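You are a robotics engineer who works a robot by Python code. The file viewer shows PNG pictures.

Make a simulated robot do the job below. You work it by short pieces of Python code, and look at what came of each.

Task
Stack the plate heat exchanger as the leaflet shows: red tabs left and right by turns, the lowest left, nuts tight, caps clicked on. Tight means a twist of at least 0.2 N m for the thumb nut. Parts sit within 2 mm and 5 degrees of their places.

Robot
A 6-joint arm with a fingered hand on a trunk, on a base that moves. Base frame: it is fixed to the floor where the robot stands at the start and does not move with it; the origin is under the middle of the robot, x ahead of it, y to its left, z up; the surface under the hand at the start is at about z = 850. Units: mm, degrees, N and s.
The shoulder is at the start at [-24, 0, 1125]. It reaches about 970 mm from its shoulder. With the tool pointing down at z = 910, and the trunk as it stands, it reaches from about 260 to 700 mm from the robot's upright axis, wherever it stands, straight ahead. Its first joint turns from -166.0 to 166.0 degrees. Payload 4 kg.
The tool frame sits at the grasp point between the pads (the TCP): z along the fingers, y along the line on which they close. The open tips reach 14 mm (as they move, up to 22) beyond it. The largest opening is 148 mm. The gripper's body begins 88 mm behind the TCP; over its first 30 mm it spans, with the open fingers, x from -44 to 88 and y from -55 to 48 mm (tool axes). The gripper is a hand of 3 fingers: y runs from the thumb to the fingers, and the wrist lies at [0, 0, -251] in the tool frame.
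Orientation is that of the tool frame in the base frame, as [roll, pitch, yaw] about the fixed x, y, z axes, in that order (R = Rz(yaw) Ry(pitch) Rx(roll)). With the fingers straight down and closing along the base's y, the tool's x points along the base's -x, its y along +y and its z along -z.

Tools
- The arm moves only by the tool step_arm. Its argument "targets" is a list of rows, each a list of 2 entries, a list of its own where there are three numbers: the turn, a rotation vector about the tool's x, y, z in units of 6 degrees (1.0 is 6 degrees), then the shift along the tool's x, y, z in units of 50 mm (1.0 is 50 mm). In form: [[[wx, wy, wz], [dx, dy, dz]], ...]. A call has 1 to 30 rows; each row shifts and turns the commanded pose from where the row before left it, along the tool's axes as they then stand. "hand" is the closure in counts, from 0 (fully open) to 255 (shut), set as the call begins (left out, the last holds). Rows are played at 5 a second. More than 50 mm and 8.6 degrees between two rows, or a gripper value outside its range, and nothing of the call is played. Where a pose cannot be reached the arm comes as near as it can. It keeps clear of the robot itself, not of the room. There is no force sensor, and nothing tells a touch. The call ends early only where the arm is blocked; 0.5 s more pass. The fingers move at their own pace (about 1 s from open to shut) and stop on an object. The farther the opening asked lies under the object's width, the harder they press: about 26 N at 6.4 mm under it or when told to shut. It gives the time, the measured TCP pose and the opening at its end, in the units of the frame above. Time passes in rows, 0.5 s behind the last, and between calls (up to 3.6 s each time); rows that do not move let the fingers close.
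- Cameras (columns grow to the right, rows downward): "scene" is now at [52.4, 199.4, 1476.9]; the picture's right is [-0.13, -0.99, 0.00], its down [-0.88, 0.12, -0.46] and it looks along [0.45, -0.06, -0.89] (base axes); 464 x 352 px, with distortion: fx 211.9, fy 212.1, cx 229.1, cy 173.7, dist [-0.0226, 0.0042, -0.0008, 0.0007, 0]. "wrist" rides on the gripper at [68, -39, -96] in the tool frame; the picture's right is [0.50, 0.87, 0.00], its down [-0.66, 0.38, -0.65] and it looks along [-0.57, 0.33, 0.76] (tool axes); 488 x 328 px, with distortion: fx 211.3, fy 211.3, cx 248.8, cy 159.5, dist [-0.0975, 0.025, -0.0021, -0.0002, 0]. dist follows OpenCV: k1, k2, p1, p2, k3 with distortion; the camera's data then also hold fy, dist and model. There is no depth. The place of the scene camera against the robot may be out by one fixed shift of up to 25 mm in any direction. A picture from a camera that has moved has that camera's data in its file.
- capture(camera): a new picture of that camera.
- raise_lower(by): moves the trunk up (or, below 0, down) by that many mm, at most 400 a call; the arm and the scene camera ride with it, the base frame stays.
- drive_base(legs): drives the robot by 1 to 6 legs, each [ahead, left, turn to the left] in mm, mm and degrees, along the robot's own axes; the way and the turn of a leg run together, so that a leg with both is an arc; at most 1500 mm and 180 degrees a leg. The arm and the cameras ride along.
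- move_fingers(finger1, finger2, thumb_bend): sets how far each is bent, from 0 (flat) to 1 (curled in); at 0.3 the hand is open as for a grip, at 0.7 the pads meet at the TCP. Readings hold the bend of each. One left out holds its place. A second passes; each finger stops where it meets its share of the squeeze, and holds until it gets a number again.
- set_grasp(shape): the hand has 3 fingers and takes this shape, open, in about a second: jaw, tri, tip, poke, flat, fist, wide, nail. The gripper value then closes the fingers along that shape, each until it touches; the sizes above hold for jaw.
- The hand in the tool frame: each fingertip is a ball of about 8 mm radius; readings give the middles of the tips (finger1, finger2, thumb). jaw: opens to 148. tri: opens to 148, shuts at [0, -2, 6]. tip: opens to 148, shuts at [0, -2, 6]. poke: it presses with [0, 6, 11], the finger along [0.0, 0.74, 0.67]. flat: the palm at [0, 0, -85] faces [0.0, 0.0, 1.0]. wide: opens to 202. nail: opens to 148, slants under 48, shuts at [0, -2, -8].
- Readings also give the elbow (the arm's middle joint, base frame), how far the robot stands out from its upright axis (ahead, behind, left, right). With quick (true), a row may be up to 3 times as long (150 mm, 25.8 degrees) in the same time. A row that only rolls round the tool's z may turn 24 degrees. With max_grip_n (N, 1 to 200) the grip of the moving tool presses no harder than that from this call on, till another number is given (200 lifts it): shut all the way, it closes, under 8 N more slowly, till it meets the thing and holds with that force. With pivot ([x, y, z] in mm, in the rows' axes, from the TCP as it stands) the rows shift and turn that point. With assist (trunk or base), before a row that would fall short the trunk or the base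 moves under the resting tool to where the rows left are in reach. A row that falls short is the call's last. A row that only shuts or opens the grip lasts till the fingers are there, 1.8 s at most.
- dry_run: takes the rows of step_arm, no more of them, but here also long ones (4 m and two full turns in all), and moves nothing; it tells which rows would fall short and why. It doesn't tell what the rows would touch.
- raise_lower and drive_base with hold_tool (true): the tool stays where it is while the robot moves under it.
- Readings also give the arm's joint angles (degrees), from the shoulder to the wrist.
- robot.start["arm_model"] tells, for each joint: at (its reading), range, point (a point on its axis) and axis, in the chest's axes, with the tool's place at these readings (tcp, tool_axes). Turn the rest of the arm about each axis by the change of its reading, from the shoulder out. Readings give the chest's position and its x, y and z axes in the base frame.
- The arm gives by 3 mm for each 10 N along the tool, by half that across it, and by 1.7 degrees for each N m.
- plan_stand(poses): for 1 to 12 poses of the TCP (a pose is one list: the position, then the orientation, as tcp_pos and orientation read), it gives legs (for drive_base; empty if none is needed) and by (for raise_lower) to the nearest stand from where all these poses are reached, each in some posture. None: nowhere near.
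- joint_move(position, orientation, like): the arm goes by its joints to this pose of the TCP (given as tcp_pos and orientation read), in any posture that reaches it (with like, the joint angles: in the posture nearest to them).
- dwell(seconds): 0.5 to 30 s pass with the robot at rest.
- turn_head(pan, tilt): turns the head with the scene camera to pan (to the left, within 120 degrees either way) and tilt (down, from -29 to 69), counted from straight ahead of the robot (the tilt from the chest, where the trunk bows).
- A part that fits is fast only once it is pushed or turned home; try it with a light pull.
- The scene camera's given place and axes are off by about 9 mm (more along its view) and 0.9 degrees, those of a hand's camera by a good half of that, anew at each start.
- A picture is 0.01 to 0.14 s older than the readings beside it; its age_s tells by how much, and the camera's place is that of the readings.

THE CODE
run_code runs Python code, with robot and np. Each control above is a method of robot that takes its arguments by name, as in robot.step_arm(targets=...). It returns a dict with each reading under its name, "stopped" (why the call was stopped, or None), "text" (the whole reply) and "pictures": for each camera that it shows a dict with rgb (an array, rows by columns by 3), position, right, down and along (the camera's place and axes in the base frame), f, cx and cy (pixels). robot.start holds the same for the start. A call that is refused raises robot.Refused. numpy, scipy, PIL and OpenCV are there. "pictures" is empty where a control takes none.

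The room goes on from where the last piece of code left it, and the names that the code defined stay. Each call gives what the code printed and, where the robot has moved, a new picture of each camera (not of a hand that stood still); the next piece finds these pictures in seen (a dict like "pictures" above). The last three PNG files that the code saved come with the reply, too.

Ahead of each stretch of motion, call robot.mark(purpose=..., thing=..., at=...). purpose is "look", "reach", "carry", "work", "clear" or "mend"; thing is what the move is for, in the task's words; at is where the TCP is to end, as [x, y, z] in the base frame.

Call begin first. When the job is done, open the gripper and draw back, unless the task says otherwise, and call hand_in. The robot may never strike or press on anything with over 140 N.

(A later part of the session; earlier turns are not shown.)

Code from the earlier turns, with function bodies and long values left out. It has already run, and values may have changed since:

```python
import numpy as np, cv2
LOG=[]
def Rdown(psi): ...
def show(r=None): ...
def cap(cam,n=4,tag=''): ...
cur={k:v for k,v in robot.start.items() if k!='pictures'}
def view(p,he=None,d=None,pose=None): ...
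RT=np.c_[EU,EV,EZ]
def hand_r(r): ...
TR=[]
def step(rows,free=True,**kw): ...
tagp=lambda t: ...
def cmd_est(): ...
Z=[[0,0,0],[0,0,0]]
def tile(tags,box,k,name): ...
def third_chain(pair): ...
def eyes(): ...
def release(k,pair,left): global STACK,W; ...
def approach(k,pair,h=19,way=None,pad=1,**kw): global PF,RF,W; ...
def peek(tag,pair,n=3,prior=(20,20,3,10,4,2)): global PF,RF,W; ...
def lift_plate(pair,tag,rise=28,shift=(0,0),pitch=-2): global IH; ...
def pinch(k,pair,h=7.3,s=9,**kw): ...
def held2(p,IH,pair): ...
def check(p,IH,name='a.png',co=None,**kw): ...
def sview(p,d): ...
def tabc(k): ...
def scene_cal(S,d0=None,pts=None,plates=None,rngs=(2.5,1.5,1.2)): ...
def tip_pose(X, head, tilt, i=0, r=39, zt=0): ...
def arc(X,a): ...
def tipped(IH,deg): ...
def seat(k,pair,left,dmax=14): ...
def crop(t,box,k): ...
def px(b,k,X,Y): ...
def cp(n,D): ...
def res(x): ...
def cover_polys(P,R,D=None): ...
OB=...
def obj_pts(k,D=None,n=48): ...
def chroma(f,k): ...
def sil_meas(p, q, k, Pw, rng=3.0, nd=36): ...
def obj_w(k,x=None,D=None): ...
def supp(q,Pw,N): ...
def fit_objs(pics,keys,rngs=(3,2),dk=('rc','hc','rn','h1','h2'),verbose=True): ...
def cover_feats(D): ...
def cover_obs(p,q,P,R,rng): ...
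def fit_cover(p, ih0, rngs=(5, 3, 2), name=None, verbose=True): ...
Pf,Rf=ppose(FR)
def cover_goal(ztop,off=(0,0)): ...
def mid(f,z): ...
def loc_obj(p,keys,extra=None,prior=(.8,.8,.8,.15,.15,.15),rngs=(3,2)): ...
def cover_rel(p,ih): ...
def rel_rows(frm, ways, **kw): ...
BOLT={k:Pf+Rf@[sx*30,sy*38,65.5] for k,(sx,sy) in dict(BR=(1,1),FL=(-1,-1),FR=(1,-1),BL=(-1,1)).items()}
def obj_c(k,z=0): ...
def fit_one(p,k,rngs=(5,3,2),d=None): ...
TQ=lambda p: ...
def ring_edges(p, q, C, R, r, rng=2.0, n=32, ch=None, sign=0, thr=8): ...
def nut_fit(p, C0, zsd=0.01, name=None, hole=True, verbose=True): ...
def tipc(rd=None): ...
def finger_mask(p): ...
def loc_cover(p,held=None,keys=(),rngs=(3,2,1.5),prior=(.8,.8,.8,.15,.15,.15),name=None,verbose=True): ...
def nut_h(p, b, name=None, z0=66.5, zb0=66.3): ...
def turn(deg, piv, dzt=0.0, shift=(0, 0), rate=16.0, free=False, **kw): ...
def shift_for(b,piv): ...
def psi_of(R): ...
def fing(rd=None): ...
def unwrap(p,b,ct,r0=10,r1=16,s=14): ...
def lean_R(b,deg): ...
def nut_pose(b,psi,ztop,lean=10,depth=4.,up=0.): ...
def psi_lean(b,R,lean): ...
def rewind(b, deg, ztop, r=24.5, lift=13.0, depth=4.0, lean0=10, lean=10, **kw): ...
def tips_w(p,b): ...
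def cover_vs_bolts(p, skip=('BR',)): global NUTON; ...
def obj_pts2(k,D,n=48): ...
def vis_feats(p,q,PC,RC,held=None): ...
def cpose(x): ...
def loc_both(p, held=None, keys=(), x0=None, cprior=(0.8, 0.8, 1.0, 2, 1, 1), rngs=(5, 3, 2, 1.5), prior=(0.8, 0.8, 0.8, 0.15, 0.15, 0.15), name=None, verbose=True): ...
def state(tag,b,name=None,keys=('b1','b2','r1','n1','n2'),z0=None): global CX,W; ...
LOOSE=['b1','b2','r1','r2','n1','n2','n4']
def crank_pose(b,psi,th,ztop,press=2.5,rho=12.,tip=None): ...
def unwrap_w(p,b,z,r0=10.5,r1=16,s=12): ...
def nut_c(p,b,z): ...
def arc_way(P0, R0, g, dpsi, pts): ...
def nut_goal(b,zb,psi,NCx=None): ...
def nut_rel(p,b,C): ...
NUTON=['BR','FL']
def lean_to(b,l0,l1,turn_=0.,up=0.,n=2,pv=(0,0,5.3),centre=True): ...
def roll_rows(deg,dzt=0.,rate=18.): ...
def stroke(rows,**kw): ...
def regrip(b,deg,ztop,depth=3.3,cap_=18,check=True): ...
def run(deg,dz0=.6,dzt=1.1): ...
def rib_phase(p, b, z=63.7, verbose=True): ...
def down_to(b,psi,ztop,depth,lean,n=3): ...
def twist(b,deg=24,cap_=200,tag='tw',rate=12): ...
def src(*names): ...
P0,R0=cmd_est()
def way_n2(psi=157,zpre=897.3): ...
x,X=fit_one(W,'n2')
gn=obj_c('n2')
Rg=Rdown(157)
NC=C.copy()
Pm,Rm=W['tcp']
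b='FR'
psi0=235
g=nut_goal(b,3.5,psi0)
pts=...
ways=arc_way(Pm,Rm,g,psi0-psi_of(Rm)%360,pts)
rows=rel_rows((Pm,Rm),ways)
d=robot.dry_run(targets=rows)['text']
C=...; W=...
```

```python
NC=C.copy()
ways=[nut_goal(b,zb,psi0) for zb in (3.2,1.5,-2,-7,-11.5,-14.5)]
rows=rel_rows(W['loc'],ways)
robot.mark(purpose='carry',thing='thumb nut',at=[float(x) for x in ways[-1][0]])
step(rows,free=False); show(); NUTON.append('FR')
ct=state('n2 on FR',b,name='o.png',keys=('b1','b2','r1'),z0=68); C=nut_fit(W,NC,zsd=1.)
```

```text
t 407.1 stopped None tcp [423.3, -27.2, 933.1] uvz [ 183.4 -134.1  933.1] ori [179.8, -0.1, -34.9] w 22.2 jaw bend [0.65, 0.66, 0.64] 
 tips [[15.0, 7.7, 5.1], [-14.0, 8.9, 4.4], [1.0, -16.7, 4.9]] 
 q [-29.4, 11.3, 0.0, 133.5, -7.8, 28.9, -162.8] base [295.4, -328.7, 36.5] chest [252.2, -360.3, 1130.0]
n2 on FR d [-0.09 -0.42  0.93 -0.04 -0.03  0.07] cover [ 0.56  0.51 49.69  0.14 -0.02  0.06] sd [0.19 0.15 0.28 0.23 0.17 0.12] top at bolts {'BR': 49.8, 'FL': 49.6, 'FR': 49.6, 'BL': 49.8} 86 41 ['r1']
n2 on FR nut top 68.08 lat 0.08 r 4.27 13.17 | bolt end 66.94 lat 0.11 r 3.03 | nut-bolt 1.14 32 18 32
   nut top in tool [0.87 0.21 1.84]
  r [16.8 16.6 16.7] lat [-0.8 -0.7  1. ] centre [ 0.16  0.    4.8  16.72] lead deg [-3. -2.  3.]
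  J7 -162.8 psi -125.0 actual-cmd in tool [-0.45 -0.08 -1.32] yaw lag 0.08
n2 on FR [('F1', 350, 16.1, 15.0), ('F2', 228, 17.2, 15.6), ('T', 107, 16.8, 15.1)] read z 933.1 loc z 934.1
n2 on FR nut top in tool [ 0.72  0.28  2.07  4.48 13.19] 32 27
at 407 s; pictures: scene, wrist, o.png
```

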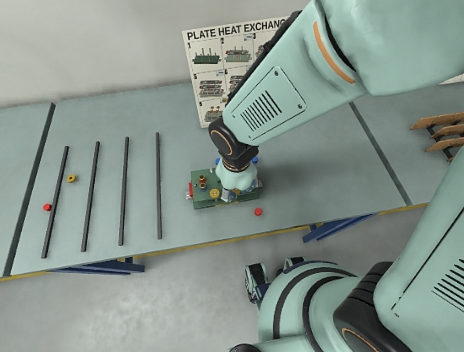

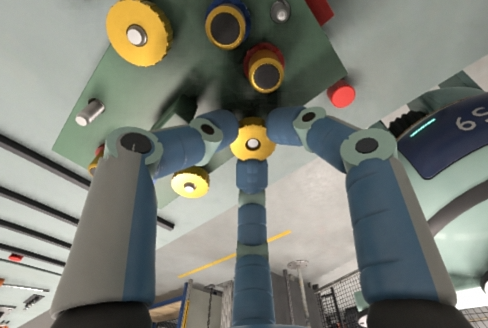

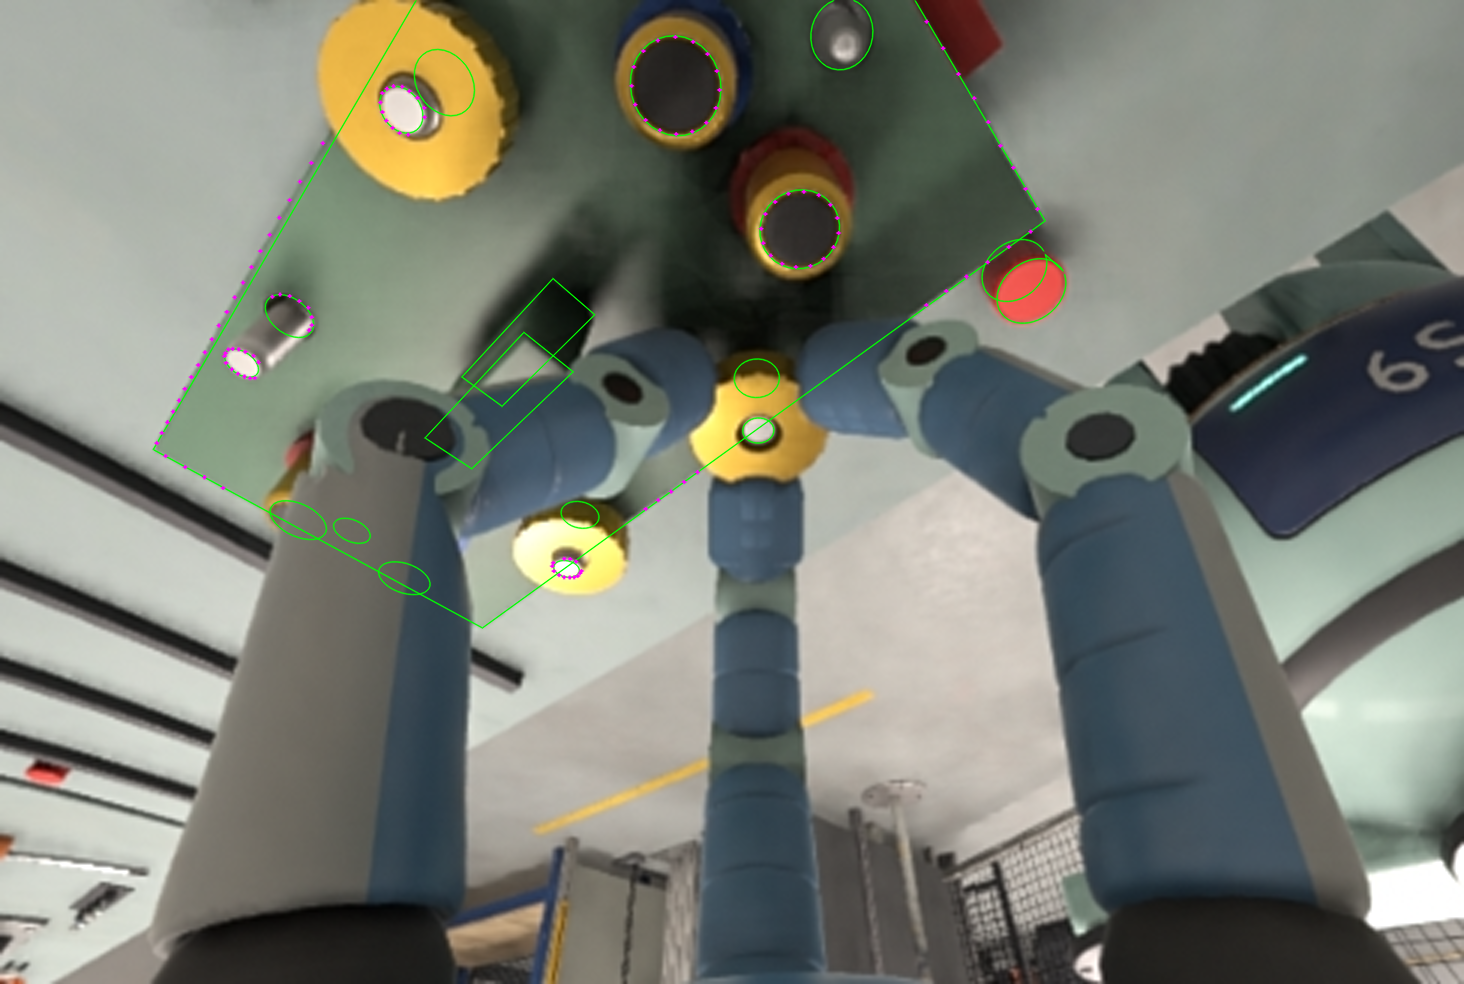

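```python
def after(rows,fn):
    TR.append(dict(rows=rows,rd=dict(cur),free=False))
    try: return fn()
    finally: TR.pop()
def first_stroke(b,tot=318,lev=60):
    r1=[[[0,0,9/6],[0,0,.05/50]]]+roll_rows(lev-9,dzt=.25,rate=17.1)
    r2=after(r1,lambda:lean_to(b,0,9,turn_=12,up=0.))
    r3=roll_rows(tot-lev-12-10,dzt=.85,rate=19)+roll_rows(10)
    return r1+r2+r3
rows=first_stroke(b); d=robot.dry_run(targets=rows)['text']; print(len(rows),d[:200])
if d.startswith('every'):
    robot.mark(purpose='work',thing='thumb nut',at=[float(x) for x in W['loc'][0]])
    stroke(rows); show(); LEANA=9
    ct=state('FR stroke1',b,name='o.png',keys=('b1','b2','r1'),z0=67)
```

```text
20 would fall short: row 20 (row 20: joint 6 at its end (1 is at the shoulder); short by 3.0 mm and 5.0 degrees; another posture of the arm reaches the last pose; with assist the robot looks for a place
at 407 s; pictures: scene, wrist
```

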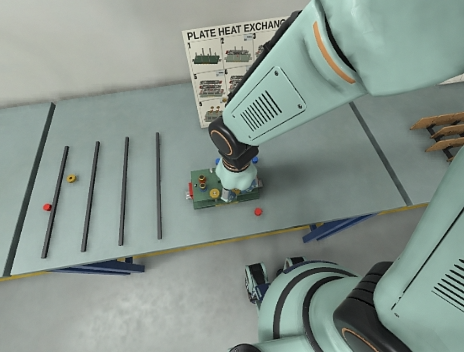

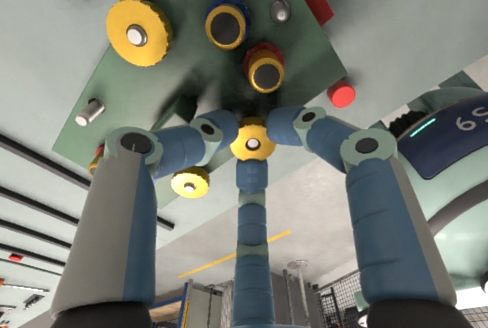

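```python
rows=first_stroke(b,305); d=robot.dry_run(targets=rows)['text']; print(len(rows),d[:200])
if d.startswith('every'):
    robot.mark(purpose='work',thing='thumb nut',at=[float(x) for x in W['loc'][0]])
    stroke(rows); show(); LEANA=9
    ct=state('FR stroke1',b,name='o.png',keys=('b1','b2','r1'),z0=67)
```

```text
19 every row is in reach
fingertips at the last pose, as now bent (base frame): [[441.0, -30.0, 928.0], [415.0, -41.0, 924.0], [419.0, -11.0, 925.0]]
t 411.4 stopped None tcp [423.5, -28.0, 931.4] uvz [ 184.2 -134.4  931.4] ori [178.8, -8.7, 20.2] w 22.9 jaw bend [0.65, 0.66, 0.64] 
 tips [[16.2, 8.1, 6.6], [-14.2, 8.5, 3.9], [1.0, -16.7, 4.9]] 
 q [-35.1, 10.2, 0.0, 137.8, -30.1, 24.2, 168.2] base [295.4, -328.7, 36.5] chest [250.7, -360.9, 1128.5]
FR stroke1 d [-0.04 -0.66  0.56 -0.06 -0.01  0.02] cover [ 0.82  1.21 49.78 -0.19  0.2  -0.03] sd [0.39 0.42 0.55 0.26 0.18 0.15] top at bolts {'BR': 49.5, 'FL': 50.0, 'FR': 49.8, 'BL': 49.8} 78 0 ['r1']
FR stroke1 nut top 66.30 lat 0.39 r 4.18 13.15 | bolt end 66.08 lat 0.47 r 3.03 | nut-bolt 0.21 32 18 32
   nut top in tool [1.38 0.64 1.59]
  r [18.1 16.5 16.7] lat [-1.1 -0.3  1. ] centre [ 0.9   0.42  5.13 17.12] lead deg [-3.  2.  0.]
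  J7 168.2 psi -70.0 actual-cmd in tool [-0.6  -0.28 -0.36] yaw lag 0.12
FR stroke1 [('F1', 46, 17.5, 13.9), ('F2', 282, 16.9, 11.9), ('T', 161, 17.0, 12.7)] read z 931.4 loc z 931.8
at 411 s; pictures: scene, wrist, o.png
```

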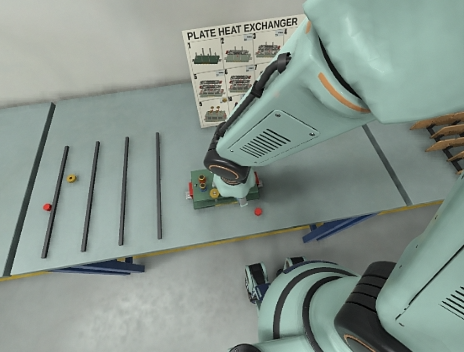

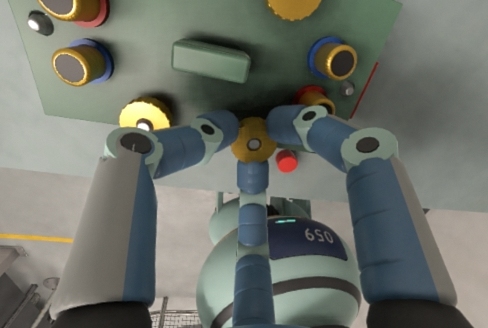

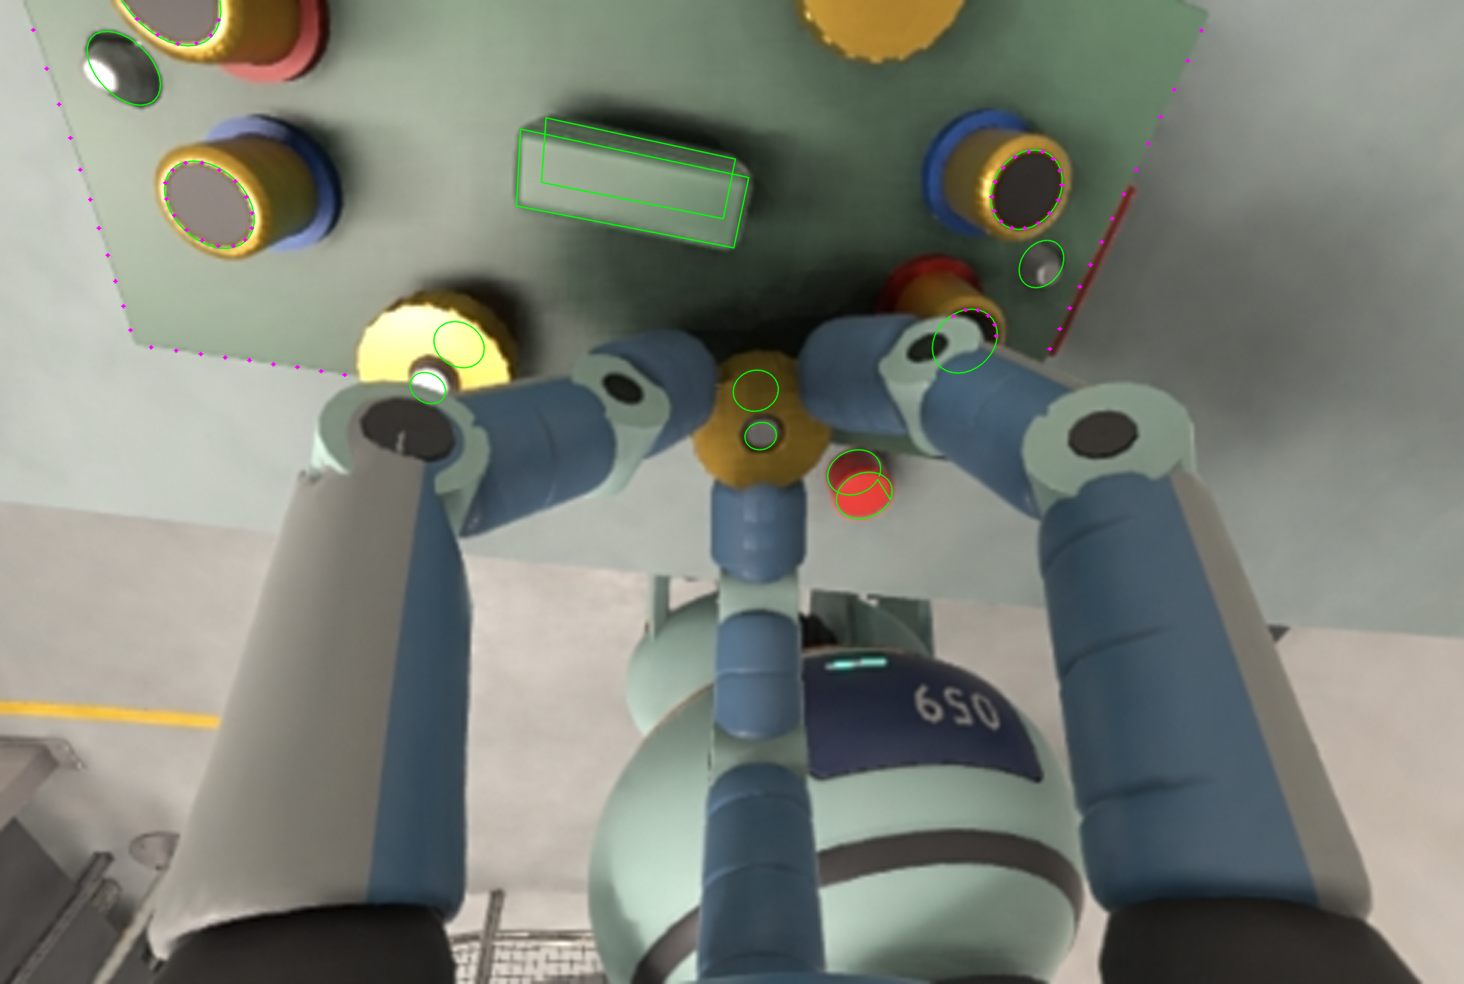

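```python
ZOFF=0.0
def regrip2(b,psi_to,ztop,lean0,lean,depth=3.4,cap_=18,r=23.8):
    P,R=cmd_est(); ps=psi_lean(b,R,lean0); deg=(psi_to-ps)%360
    if deg<20: deg+=360
    print('rewind',round(deg,1)); rewind(b,deg,ztop,r=r,depth=depth,lean0=lean0,lean=lean)
    if cur['stopped']: print('STOPPED',cur['stopped']); return False
    step([Z,Z],free=False,hand=255,max_grip_n=cap_); fing(); print('  J7',cur['joint angles'][6]); return True
regrip2(b,265,67.1,9,9)
W=cap('wrist',2,'FR regrip2'); loc_both(W,held=(np.array([0,0,2.2]),13.3,9),keys=['b1','b2','r1'],verbose=False); tips_w(W,b)
tp=np.array(cur['fingertips'])
if abs(tipc()[3]-17)<1.5:
    run(310); ct=state('FR stroke2',b,name='o.png',keys=('b1','b2','r1'),z0=66)
```

```text
rewind 335.0
  r [15.9 17.3 17.1] lat [ 1.2 -0.8  0.7] centre [-0.84 -0.32  4.93 16.85] lead deg [ 4. -5.  5.]
  J7 -166.1
FR regrip2 [('F1', 14, 16.3, 13.4), ('F2', 261, 17.0, 10.4), ('T', 135, 17.0, 14.6)] read z 931.1 loc z 931.8
FR stroke2 d [-0.66  0.22  0.23  0.02 -0.14  0.05] cover [ 0.36  0.97 49.91 -0.13  0.12 -0.07] sd [0.24 0.19 0.29 0.26 0.2  0.11] top at bolts {'BR': 49.8, 'FL': 50.1, 'FR': 49.9, 'BL': 49.9} 49 24 ['b2']
FR stroke2 nut top 65.47 lat -0.05 r 4.17 13.17 | bolt end 66.16 lat 0.04 r 2.99 | nut-bolt -0.69 32 17 32
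   nut top in tool [0.63 0.09 1.3 ]
  r [17.8 15.5 17.1] lat [-0.4 -2.5  0.7] centre [ 1.22 -0.27  5.07 16.84] lead deg [ 1. -7. -2.]
  J7 143.1 psi -45.3 actual-cmd in tool [-0.43  0.02  1.03] yaw lag 0.04
FR stroke2 [('F1', 68, 17.7, 13.2), ('F2', 317, 16.0, 11.3), ('T', 186, 16.9, 11.4)] read z 931.0 loc z 930.9
at 421 s; pictures: scene, wrist, o.png
```

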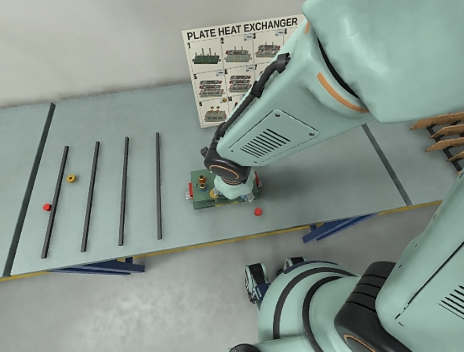

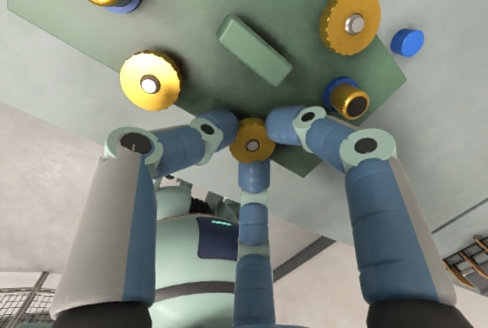

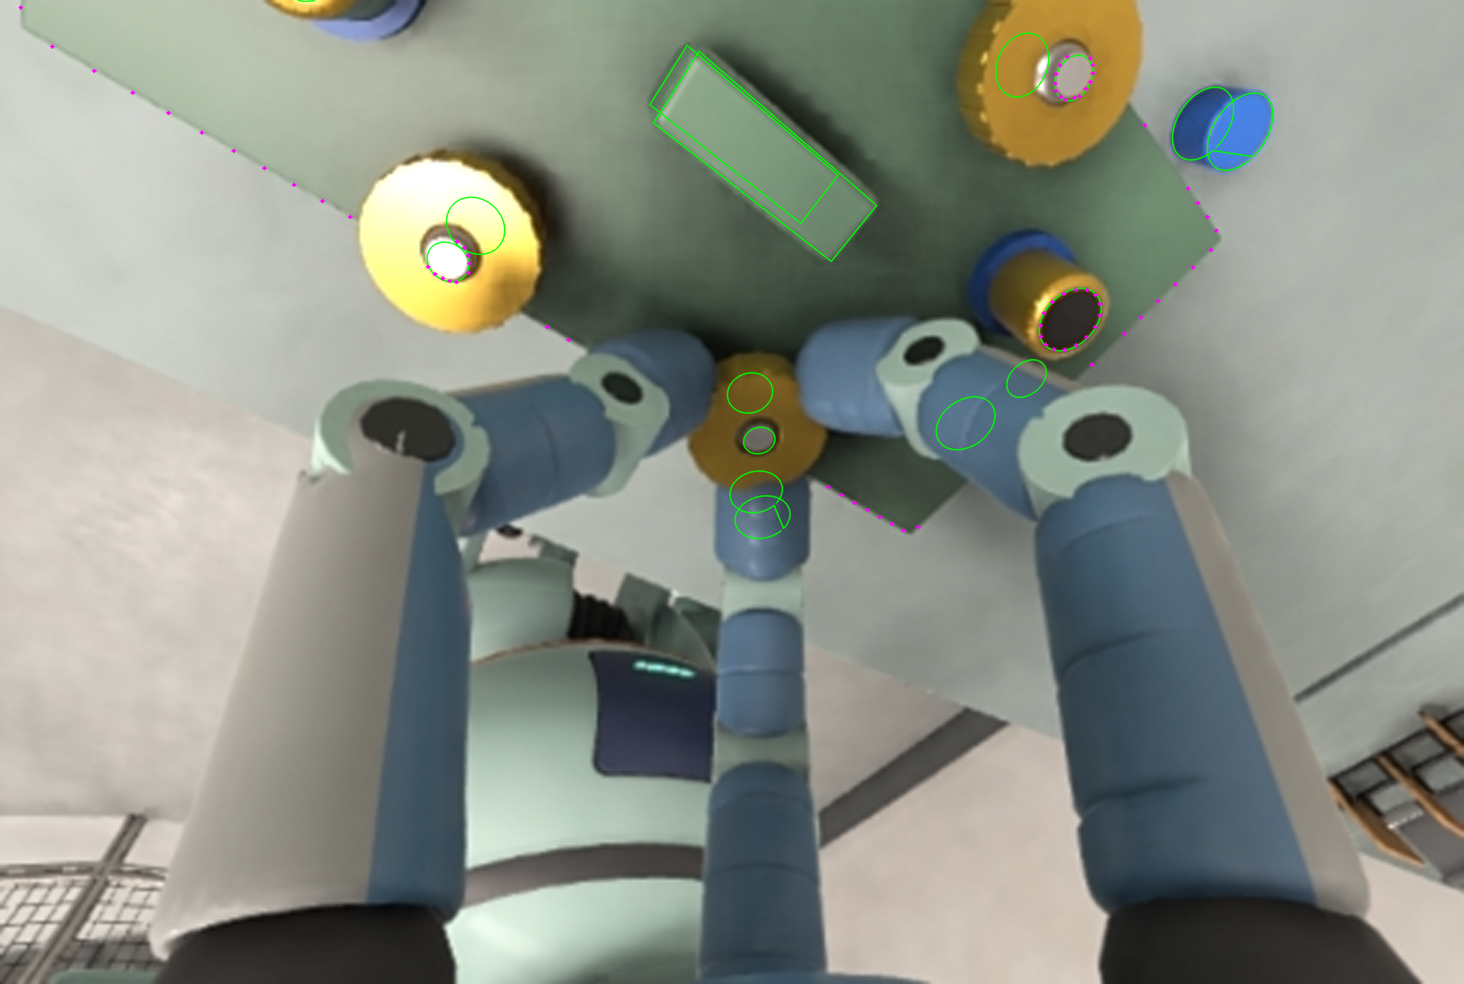

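```python
ZOFF=0.5
regrip2(b,265,66.0,9,9)
W=cap('wrist',2,'FR regrip3'); loc_both(W,held=(np.array([0,0,2.2]),13.3,9),keys=['b1','b2','r1'],verbose=False); tips_w(W,b)
if abs(tipc()[3]-17)<1.5:
    run(310,dz0=.3); ct=state('FR stroke3',b,name='o.png',keys=('b1','b2','r1'),z0=65)
```

```text
rewind 310.0
  r [17.1 17.8 18. ] lat [ 0.4 -1.5 -0.3] centre [-0.49 -0.32  6.1  17.68] lead deg [ 1. -7.  1.]
  J7 -165.9
FR regrip3 [('F1', 16, 17.2, 11.4), ('F2', 263, 17.6, 7.7), ('T', 139, 18.0, 12.0)] read z 930.1 loc z 930.5
FR stroke3 d [-0.35 -0.76  0.75 -0.02 -0.13 -0.07] cover [ 0.48  0.8  49.92 -0.05  0.18  0.02] sd [0.24 0.19 0.3  0.26 0.19 0.12] top at bolts {'BR': 49.8, 'FL': 50.0, 'FR': 49.9, 'BL': 50.0} 52 23 ['b2']
FR stroke3 nut top 64.92 lat 0.03 r 4.40 13.11 | bolt end 66.47 lat 0.11 r 2.95 | nut-bolt -1.55 32 17 32
   nut top in tool [ 0.63 -0.77  1.23]
  r [17.1 15.3 18. ] lat [ 0.4 -1.8 -0.3] centre [ 0.99 -1.14  5.77 16.91] lead deg [ 6. -8. -4.]
  J7 143.7 psi -45.3 actual-cmd in tool [-0.37  0.94  1.37] yaw lag -0.41
FR stroke3 [('F1', 62, 17.7, 12.0), ('F2', 317, 16.2, 10.3), ('T', 188, 16.8, 9.5)] read z 929.2 loc z 930.3
at 430 s; pictures: scene, wrist, o.png
```

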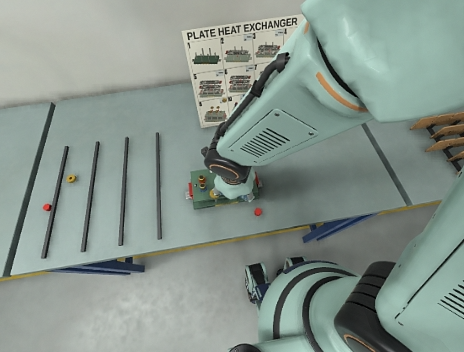

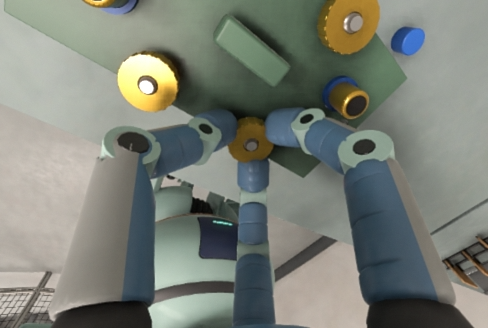

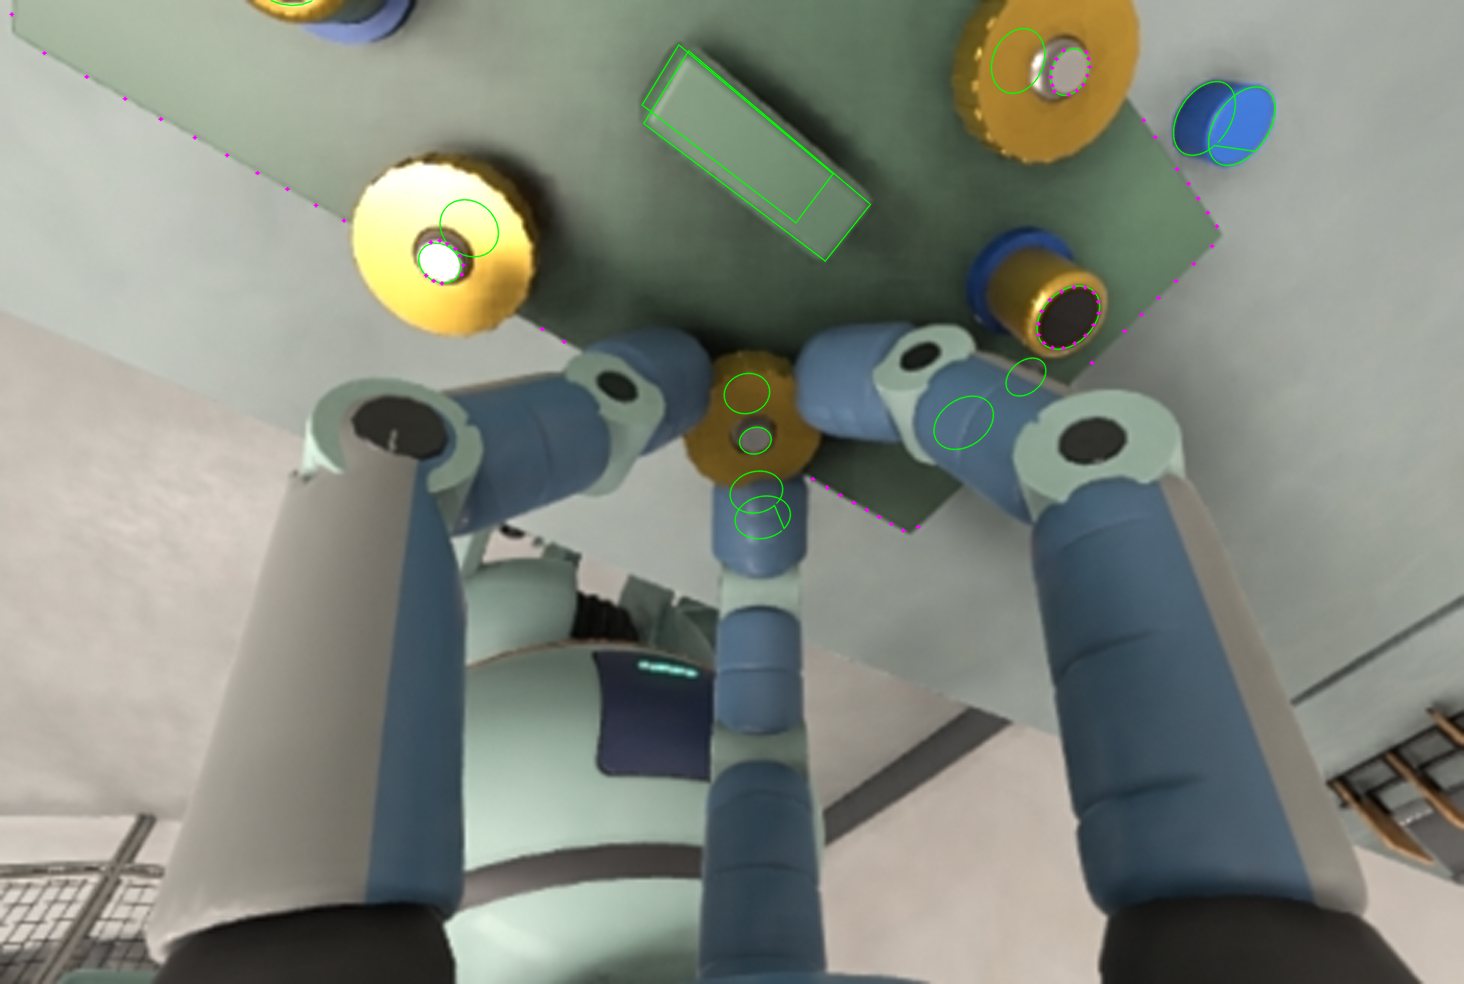

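```python
for k in ('FL','BR','FR'):
    try: nut_h(W,k,z0=64 if k!='FR' else 65)
    except Exception as e: print(k,e)
p=tagp('FR stroke2')
for k in ('FL','BR'): nut_h(p,k,z0=64)
p=tagp('n2 on FR')
for k in ('FL','BR'): nut_h(p,k,z0=64)
print([(p['i'],p['tag']) for p in LOG[200:]])
```

```text
FR stroke3 nut top 64.11 lat -0.07 r 4.12 13.05 | bolt end 66.54 lat -0.17 r 3.08 | nut-bolt -2.43 32 34 32
   nut top in tool [  8.21 -60.29  -2.08]
FR stroke3 nut top 63.96 lat 0.19 r 4.48 13.05 | bolt end 66.94 lat 0.20 r 2.99 | nut-bolt -2.98 31 28 32
   nut top in tool [75.42  8.01 12.5 ]
FR stroke3 nut top 64.92 lat 0.03 r 4.40 13.11 | bolt end 66.47 lat 0.11 r 2.95 | nut-bolt -1.55 32 17 32
   nut top in tool [ 0.63 -0.77  1.23]
FR stroke2 nut top 63.71 lat -0.36 r 4.06 13.11 | bolt end 65.99 lat -0.41 r 3.09 | nut-bolt -2.27 29 36 32
   nut top in tool [  8.7  -59.67  -1.16]
FR stroke2 nut top 63.81 lat 0.43 r 4.49 13.10 | bolt end 63.79 lat -0.59 r 3.02 | nut-bolt 0.02 31 29 14
   nut top in tool [75.52  9.35 13.41]
n2 on FR nut top 64.10 lat 0.36 r 3.67 12.98 | bolt end 66.28 lat 0.19 r 2.76 | nut-bolt -2.17 22 26 19
   nut top in tool [-56.29 -17.72   5.64]
n2 on FR nut top 63.87 lat 0.20 r 4.48 13.07 | bolt end 66.55 lat 0.20 r 2.98 | nut-bolt -2.67 32 37 32
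   nut top in tool [ 23.74 -72.14   5.87]
[(200, 'grip n1'), (201, 'n1 over FL'), (202, 'n1 on FL'), (203, 'n1 t60'), (204, 'n1 t330'), (205, 'n1 g2'), (206, 'n1 t645'), (207, 'n1 g3'), (208, 'n1 t960'), (209, 'n1 t1140'), (210, 'n1 t1140b'), (211, 'n1 t1221'), (212, 'n1 t1248'), (213, 'n1 t1274'), (214, 'n1 g5'), (215, 'n1 g5 t45'), (216, 'n1 g5 t72'), (217, 'n1 re6'), (218, 'n1 g6'), (219, 'n1 g6 t27'), (220, 'j0'), (221, 'j1'), (222, 'j2'), (223, 'j3'), (224, 'k0'), (225, 'k1'), (226, 'k2'), (227, 'k3'), (228, 'k4'), (229, 'k5'), (230, 'n1 re7'), (231, 'n1 tw1 held'), (232, 'n1 tw1'), (233, 's_ctx'), (234, 'w_ctx'), (235, 'pre n2'), (236, 'grip n2'), (237, 'n2 over FR'), (238, 'n2 on FR'), (239, 'FR stroke1'), (240, 'FR regrip2'), (241, 'FR stroke2'), (242, 'FR regrip3'), (243, 'FR stroke3')]
at 430 s; pictures: none, as the robot has not moved
```

```python
ZOFF=1.8
def regrip3(b,psi_to,ztop,lean0,lean,depth=3.6,cap_=18,r=23.8,tag='rg',close=True,tol=.9):
    global W
    P,R=cmd_est(); ps=psi_lean(b,R,lean0); deg=(psi_to-ps)%360
    if deg<20: deg+=360
    print('rewind',round(deg,1)); rewind(b,deg,ztop,r=r,depth=depth,lean0=lean0,lean=lean)
    if cur['stopped']: print('STOPPED',cur['stopped']); return False
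    return settle(b,ztop,depth,cap_,tag,close,tol)
def settle(b,ztop,depth,cap_=18,tag='rg',close=True,tol=.9):
    global W
    W=cap('wrist',3,tag); loc_both(W,held=(np.array([0,0,2.2]),13.3,9),keys=[k for k in LOOSE if k in('b1','b2','r1')],verbose=False); tips_w(W,b)
    Pl,Rl=W['loc']; X=Pl+Rl@[0,0,5.6]; e=np.r_[BOLT[b][:2],Pf[2]+ztop-depth]-X; print('  to go (u,v,z)',(RT.T@e).round(2),'cmd z %.1f'%cmd_est()[0][2],'J7',cur['joint angles'][6])
    if abs(e[2])>tol or np.hypot(*e[:2])>1.6:
        step([[[0,0,0],[float(x) for x in Rl.T@e/50]]],free=False); print('  corrected; read z',cur['tcp_pos'][2])
    if close: step([Z,Z],free=False,hand=255,max_grip_n=cap_); fing(); print('  read z',cur['tcp_pos'][2])
    return True
if regrip3(b,265,65.1,9,9,tag='FR rg4') and abs(tipc()[3]-17)<1.5:
    run(290,dz0=.3,dzt=.9); ct=state('FR stroke4',b,name='o.png',keys=('b1','b2','r1'),z0=64.3)
```

```text
rewind 310.0
FR rg4 [('F1', 17, 24.3, 12.9), ('F2', 258, 23.6, 8.3), ('T', 136, 23.0, 12.8)] read z 931.9 loc z 931.5
  to go (u,v,z) [-0.27 -0.25 -0.24] cmd z 933.2 J7 -166.0
  r [18.2 18.3 17.3] lat [-0.1  0.2 -0.4] centre [-0.05  0.62  5.37 17.93] lead deg [-2.  2. -1.]
  read z 931.7
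FR stroke4 d [ 0.47  0.04  0.17 -0.09 -0.08 -0.01] cover [ 0.83  1.25 49.4  -0.16  0.12  0.02] sd [0.58 0.25 0.4  0.48 0.31 0.16] top at bolts {'BR': 49.2, 'FL': 49.6, 'FR': 49.4, 'BL': 49.4} 20 22 ['b2', 'r1']
FR stroke4 nut top 63.62 lat 0.52 r 4.45 12.97 | bolt end 63.91 lat -0.85 r 2.69 | nut-bolt -0.30 29 5 14
   nut top in tool [ 0.24 -0.87  1.51]
  r [13.  12.8 14.8] lat [ 2.3 -2.3 -0.1] centre [ 0.15 -1.03  3.87 13.78] lead deg [ 14. -13.  -1.]
  J7 123.7 psi -25.3 actual-cmd in tool [0.14 1.28 2.86] yaw lag -0.04
FR stroke4 [('F1', 74, 14.2, 14.0), ('F2', 344, 13.8, 11.1), ('T', 206, 13.2, 9.6)] read z 928.4 loc z 929.4
at 439 s; pictures: scene, wrist, o.png
```

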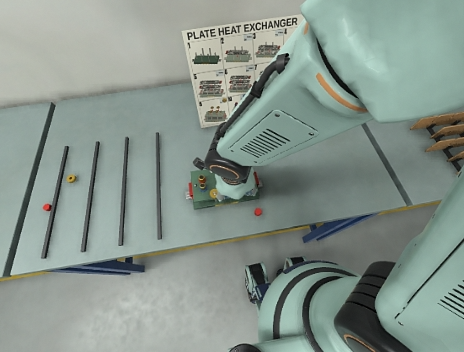

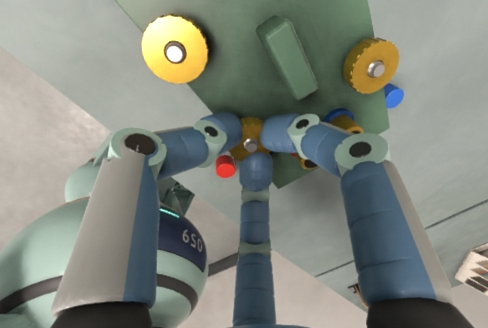

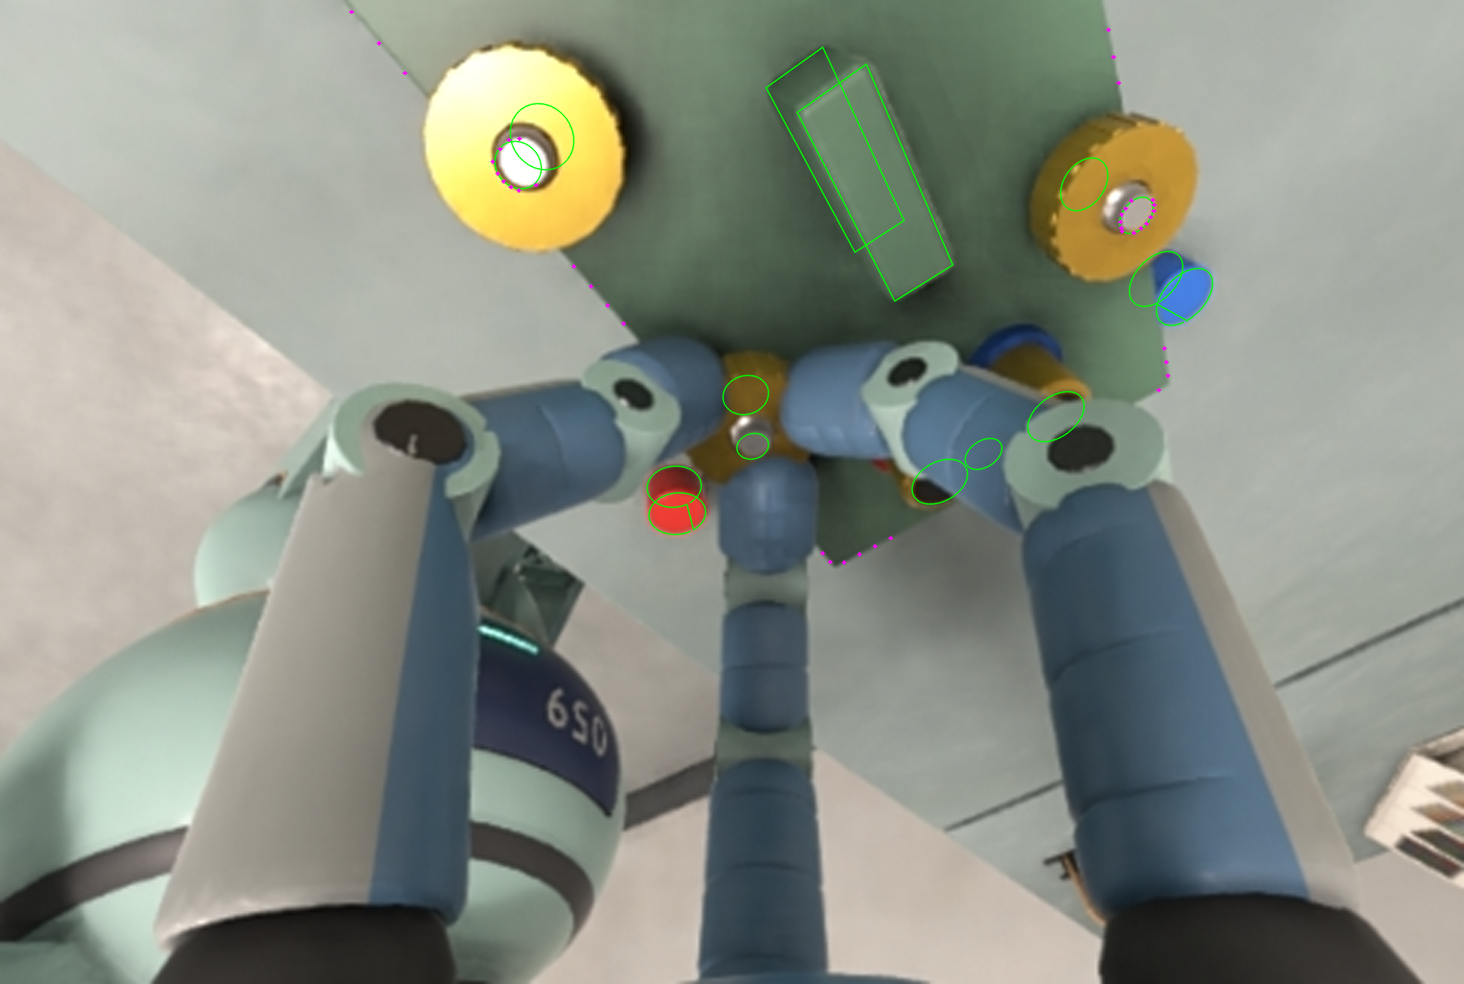

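```python
ZOFF=1.7
regrip3(b,247,64.0,9,4,depth=3.3,tag='FR rg5',close=False); LEANA=4
ct=state('FR open5',b,name='o.png',keys=('b1','b2','r1'),z0=64.2); rib_phase(W,b); nut_h(W,'BR',z0=64)
```

```text
rewind 272.0
FR rg5 [('F1', 2, 23.3, 10.4), ('F2', 238, 22.1, 7.4), ('T', 119, 23.1, 10.3)] read z 929.4 loc z 929.4
  to go (u,v,z) [ 0.39 -0.65  1.06] cmd z 932.4 J7 -164.2
  corrected; read z 929.9
FR open5 d [-0.71 -0.88 -0.47 -0.03  0.01 -0.05] cover [ 0.35  0.7  49.83  0.15  0.17  0.03] sd [0.3  0.17 0.36 0.24 0.18 0.14] top at bolts {'BR': 49.8, 'FL': 49.8, 'FR': 49.6, 'BL': 50.0} 94 27 []
FR open5 nut top 64.23 lat -0.24 r 4.43 13.00 | bolt end 66.65 lat -0.18 r 2.95 | nut-bolt -2.42 32 27 32
   nut top in tool [0.73 0.04 1.67]
  r [23.6 22.6 23.4] lat [-0.3  0.  -0.3] centre [ 0.59 -0.19  5.8  23.23] lead deg [ 1.  0. -2.]
  J7 -164.1 psi -112.9 actual-cmd in tool [-0.82 -1.02  3.39] yaw lag 0.28
FR open5 [('F1', 0, 22.9, 11.1), ('F2', 238, 22.9, 8.0), ('T', 122, 23.8, 11.5)] read z 929.9 loc z 930.0
FR open5 rib phase 16.8 quality 0.86 span 90
FR open5 nut top 64.20 lat 0.12 r 4.45 13.11 | bolt end 67.05 lat 0.13 r 2.98 | nut-bolt -2.85 22 22 24
   nut top in tool [ 38.39 -65.54   6.55]
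at 444 s; pictures: scene, wrist, o.png
```

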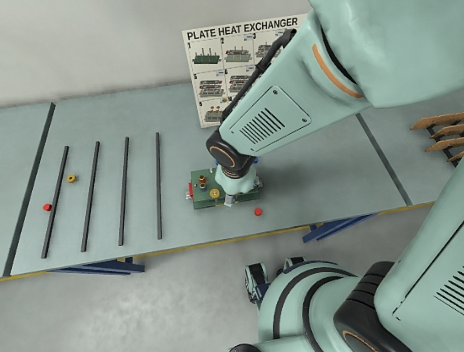

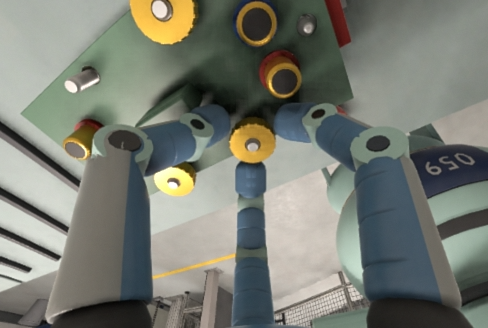

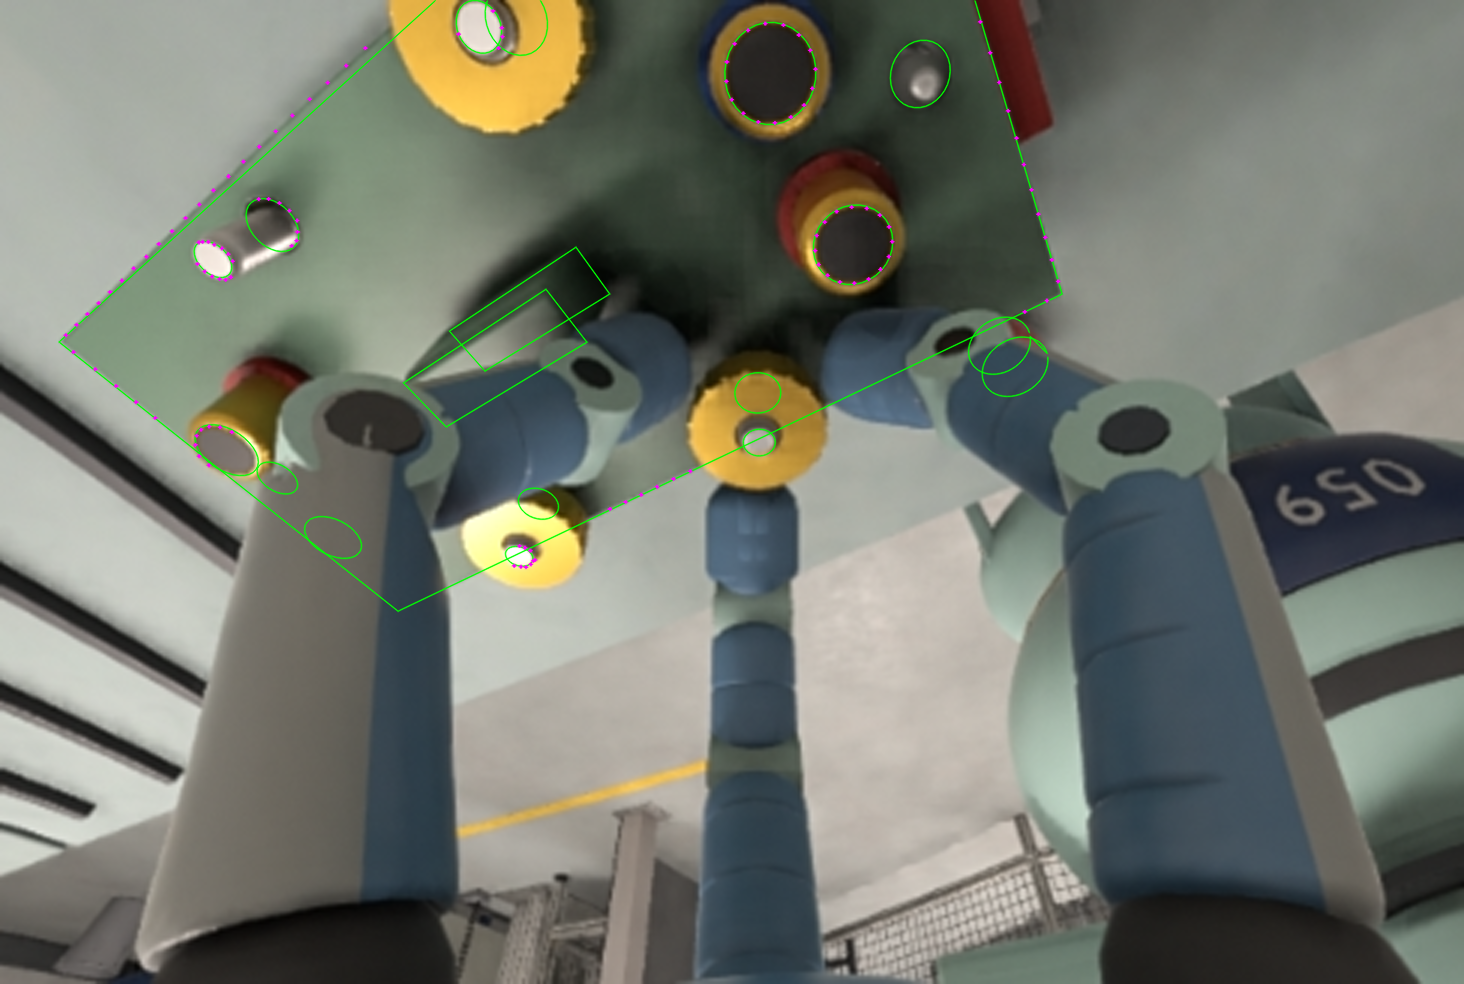

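```python
def lats(rd=None):
    t=np.array((rd or cur)['fingertips']); return np.array([t[0]@[-.5,.866,0],t[1]@[-.5,-.866,0]])
def tighten(b,steps,tag,lim=-4.,dzs=.1):
    step([Z,Z],free=False,hand=255,max_grip_n=200); fing(); tot=0
    for a in steps:
        step(roll_rows(a,dzt=dzs*a/27,rate=14),free=False); tot+=a; print(' turned',tot,end=''); fing(); l=lats()
        if cur['stopped'] or l.mean()<lim or tipc()[3]<15: break
    p=cap('wrist',1,tag+' held')
    step([Z,Z],free=False,hand=hand_r(23.5))
    ct=state(tag,b,z0=64.2,keys=('b1','b2','r1')); rib_phase(W,b)
    loc_both(p,held=(np.array([0,0,2.2]),13.3,9),keys=[k for k in LOOSE if k in('b1','b2','r1')],verbose=False); rib_phase(p,b); return tot
robot.mark(purpose='work',thing='thumb nut',at=[float(x) for x in W['loc'][0]])
tot=tighten(b,[41,27,27],'FR t1')
tile(['FR open5','FR t1 held','FR t1'],(170,70,330,200),4.5,'t.png')
```

```text
r [16.9 17.3 17.3] lat [ 0.9 -0.1  0.4] centre [-0.19 -0.15  5.97 17.16] lead deg [ 3. -1.  2.]
 turned 41  r [17.9 17.8 17.4] lat [-0.3 -0.4  0.6] centre [ 0.06  0.27  4.93 17.68] lead deg [-2. -0.  2.]
 turned 68  r [17.9 18.1 17.4] lat [-0.3  0.4  0.6] centre [-0.15  0.39  5.03 17.81] lead deg [-2.  2.  2.]
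 turned 95  r [16.5 18.1 17.7] lat [-1.3  0.4 -0.7] centre [-0.92 -0.25  5.43 17.45] lead deg [-5. -1.  1.]
FR t1 d [-0.48 -0.56 -0.45 -0.06  0.13 -0.12] cover [ 0.38 -0.26 49.62  0.72  1.57 -0.44] sd [0.28 0.41 0.45 0.38 0.42 0.23] top at bolts {'BR': 49.3, 'FL': 50.0, 'FR': 48.3, 'BL': 50.9} 75 21 ['b2']
FR t1 nut top 64.43 lat 0.03 r 4.38 13.12 | bolt end 63.91 lat 0.31 r 3.53 | nut-bolt 0.52 27 27 22
   nut top in tool [ 0.17 -0.8   0.92]
  r [22.1 22.1 22.2] lat [-0.2 -0.2  0. ] centre [ 0.01 -0.09  6.   22.11] lead deg [-0. -1. -0.]
  J7 -69.3 psi 151.9 actual-cmd in tool [-0.94  0.84  3.58] yaw lag 0.13
FR t1 [('F1', 263, 22.0, 8.6), ('F2', 146, 22.7, 10.4), ('T', 26, 21.7, 9.2)] read z 929.6 loc z 929.5
FR t1 rib phase 16.5 quality 0.91 span 90
FR t1 held rib phase 16.6 quality 0.89 span 58
at 451 s; pictures: scene, wrist, t.png
```

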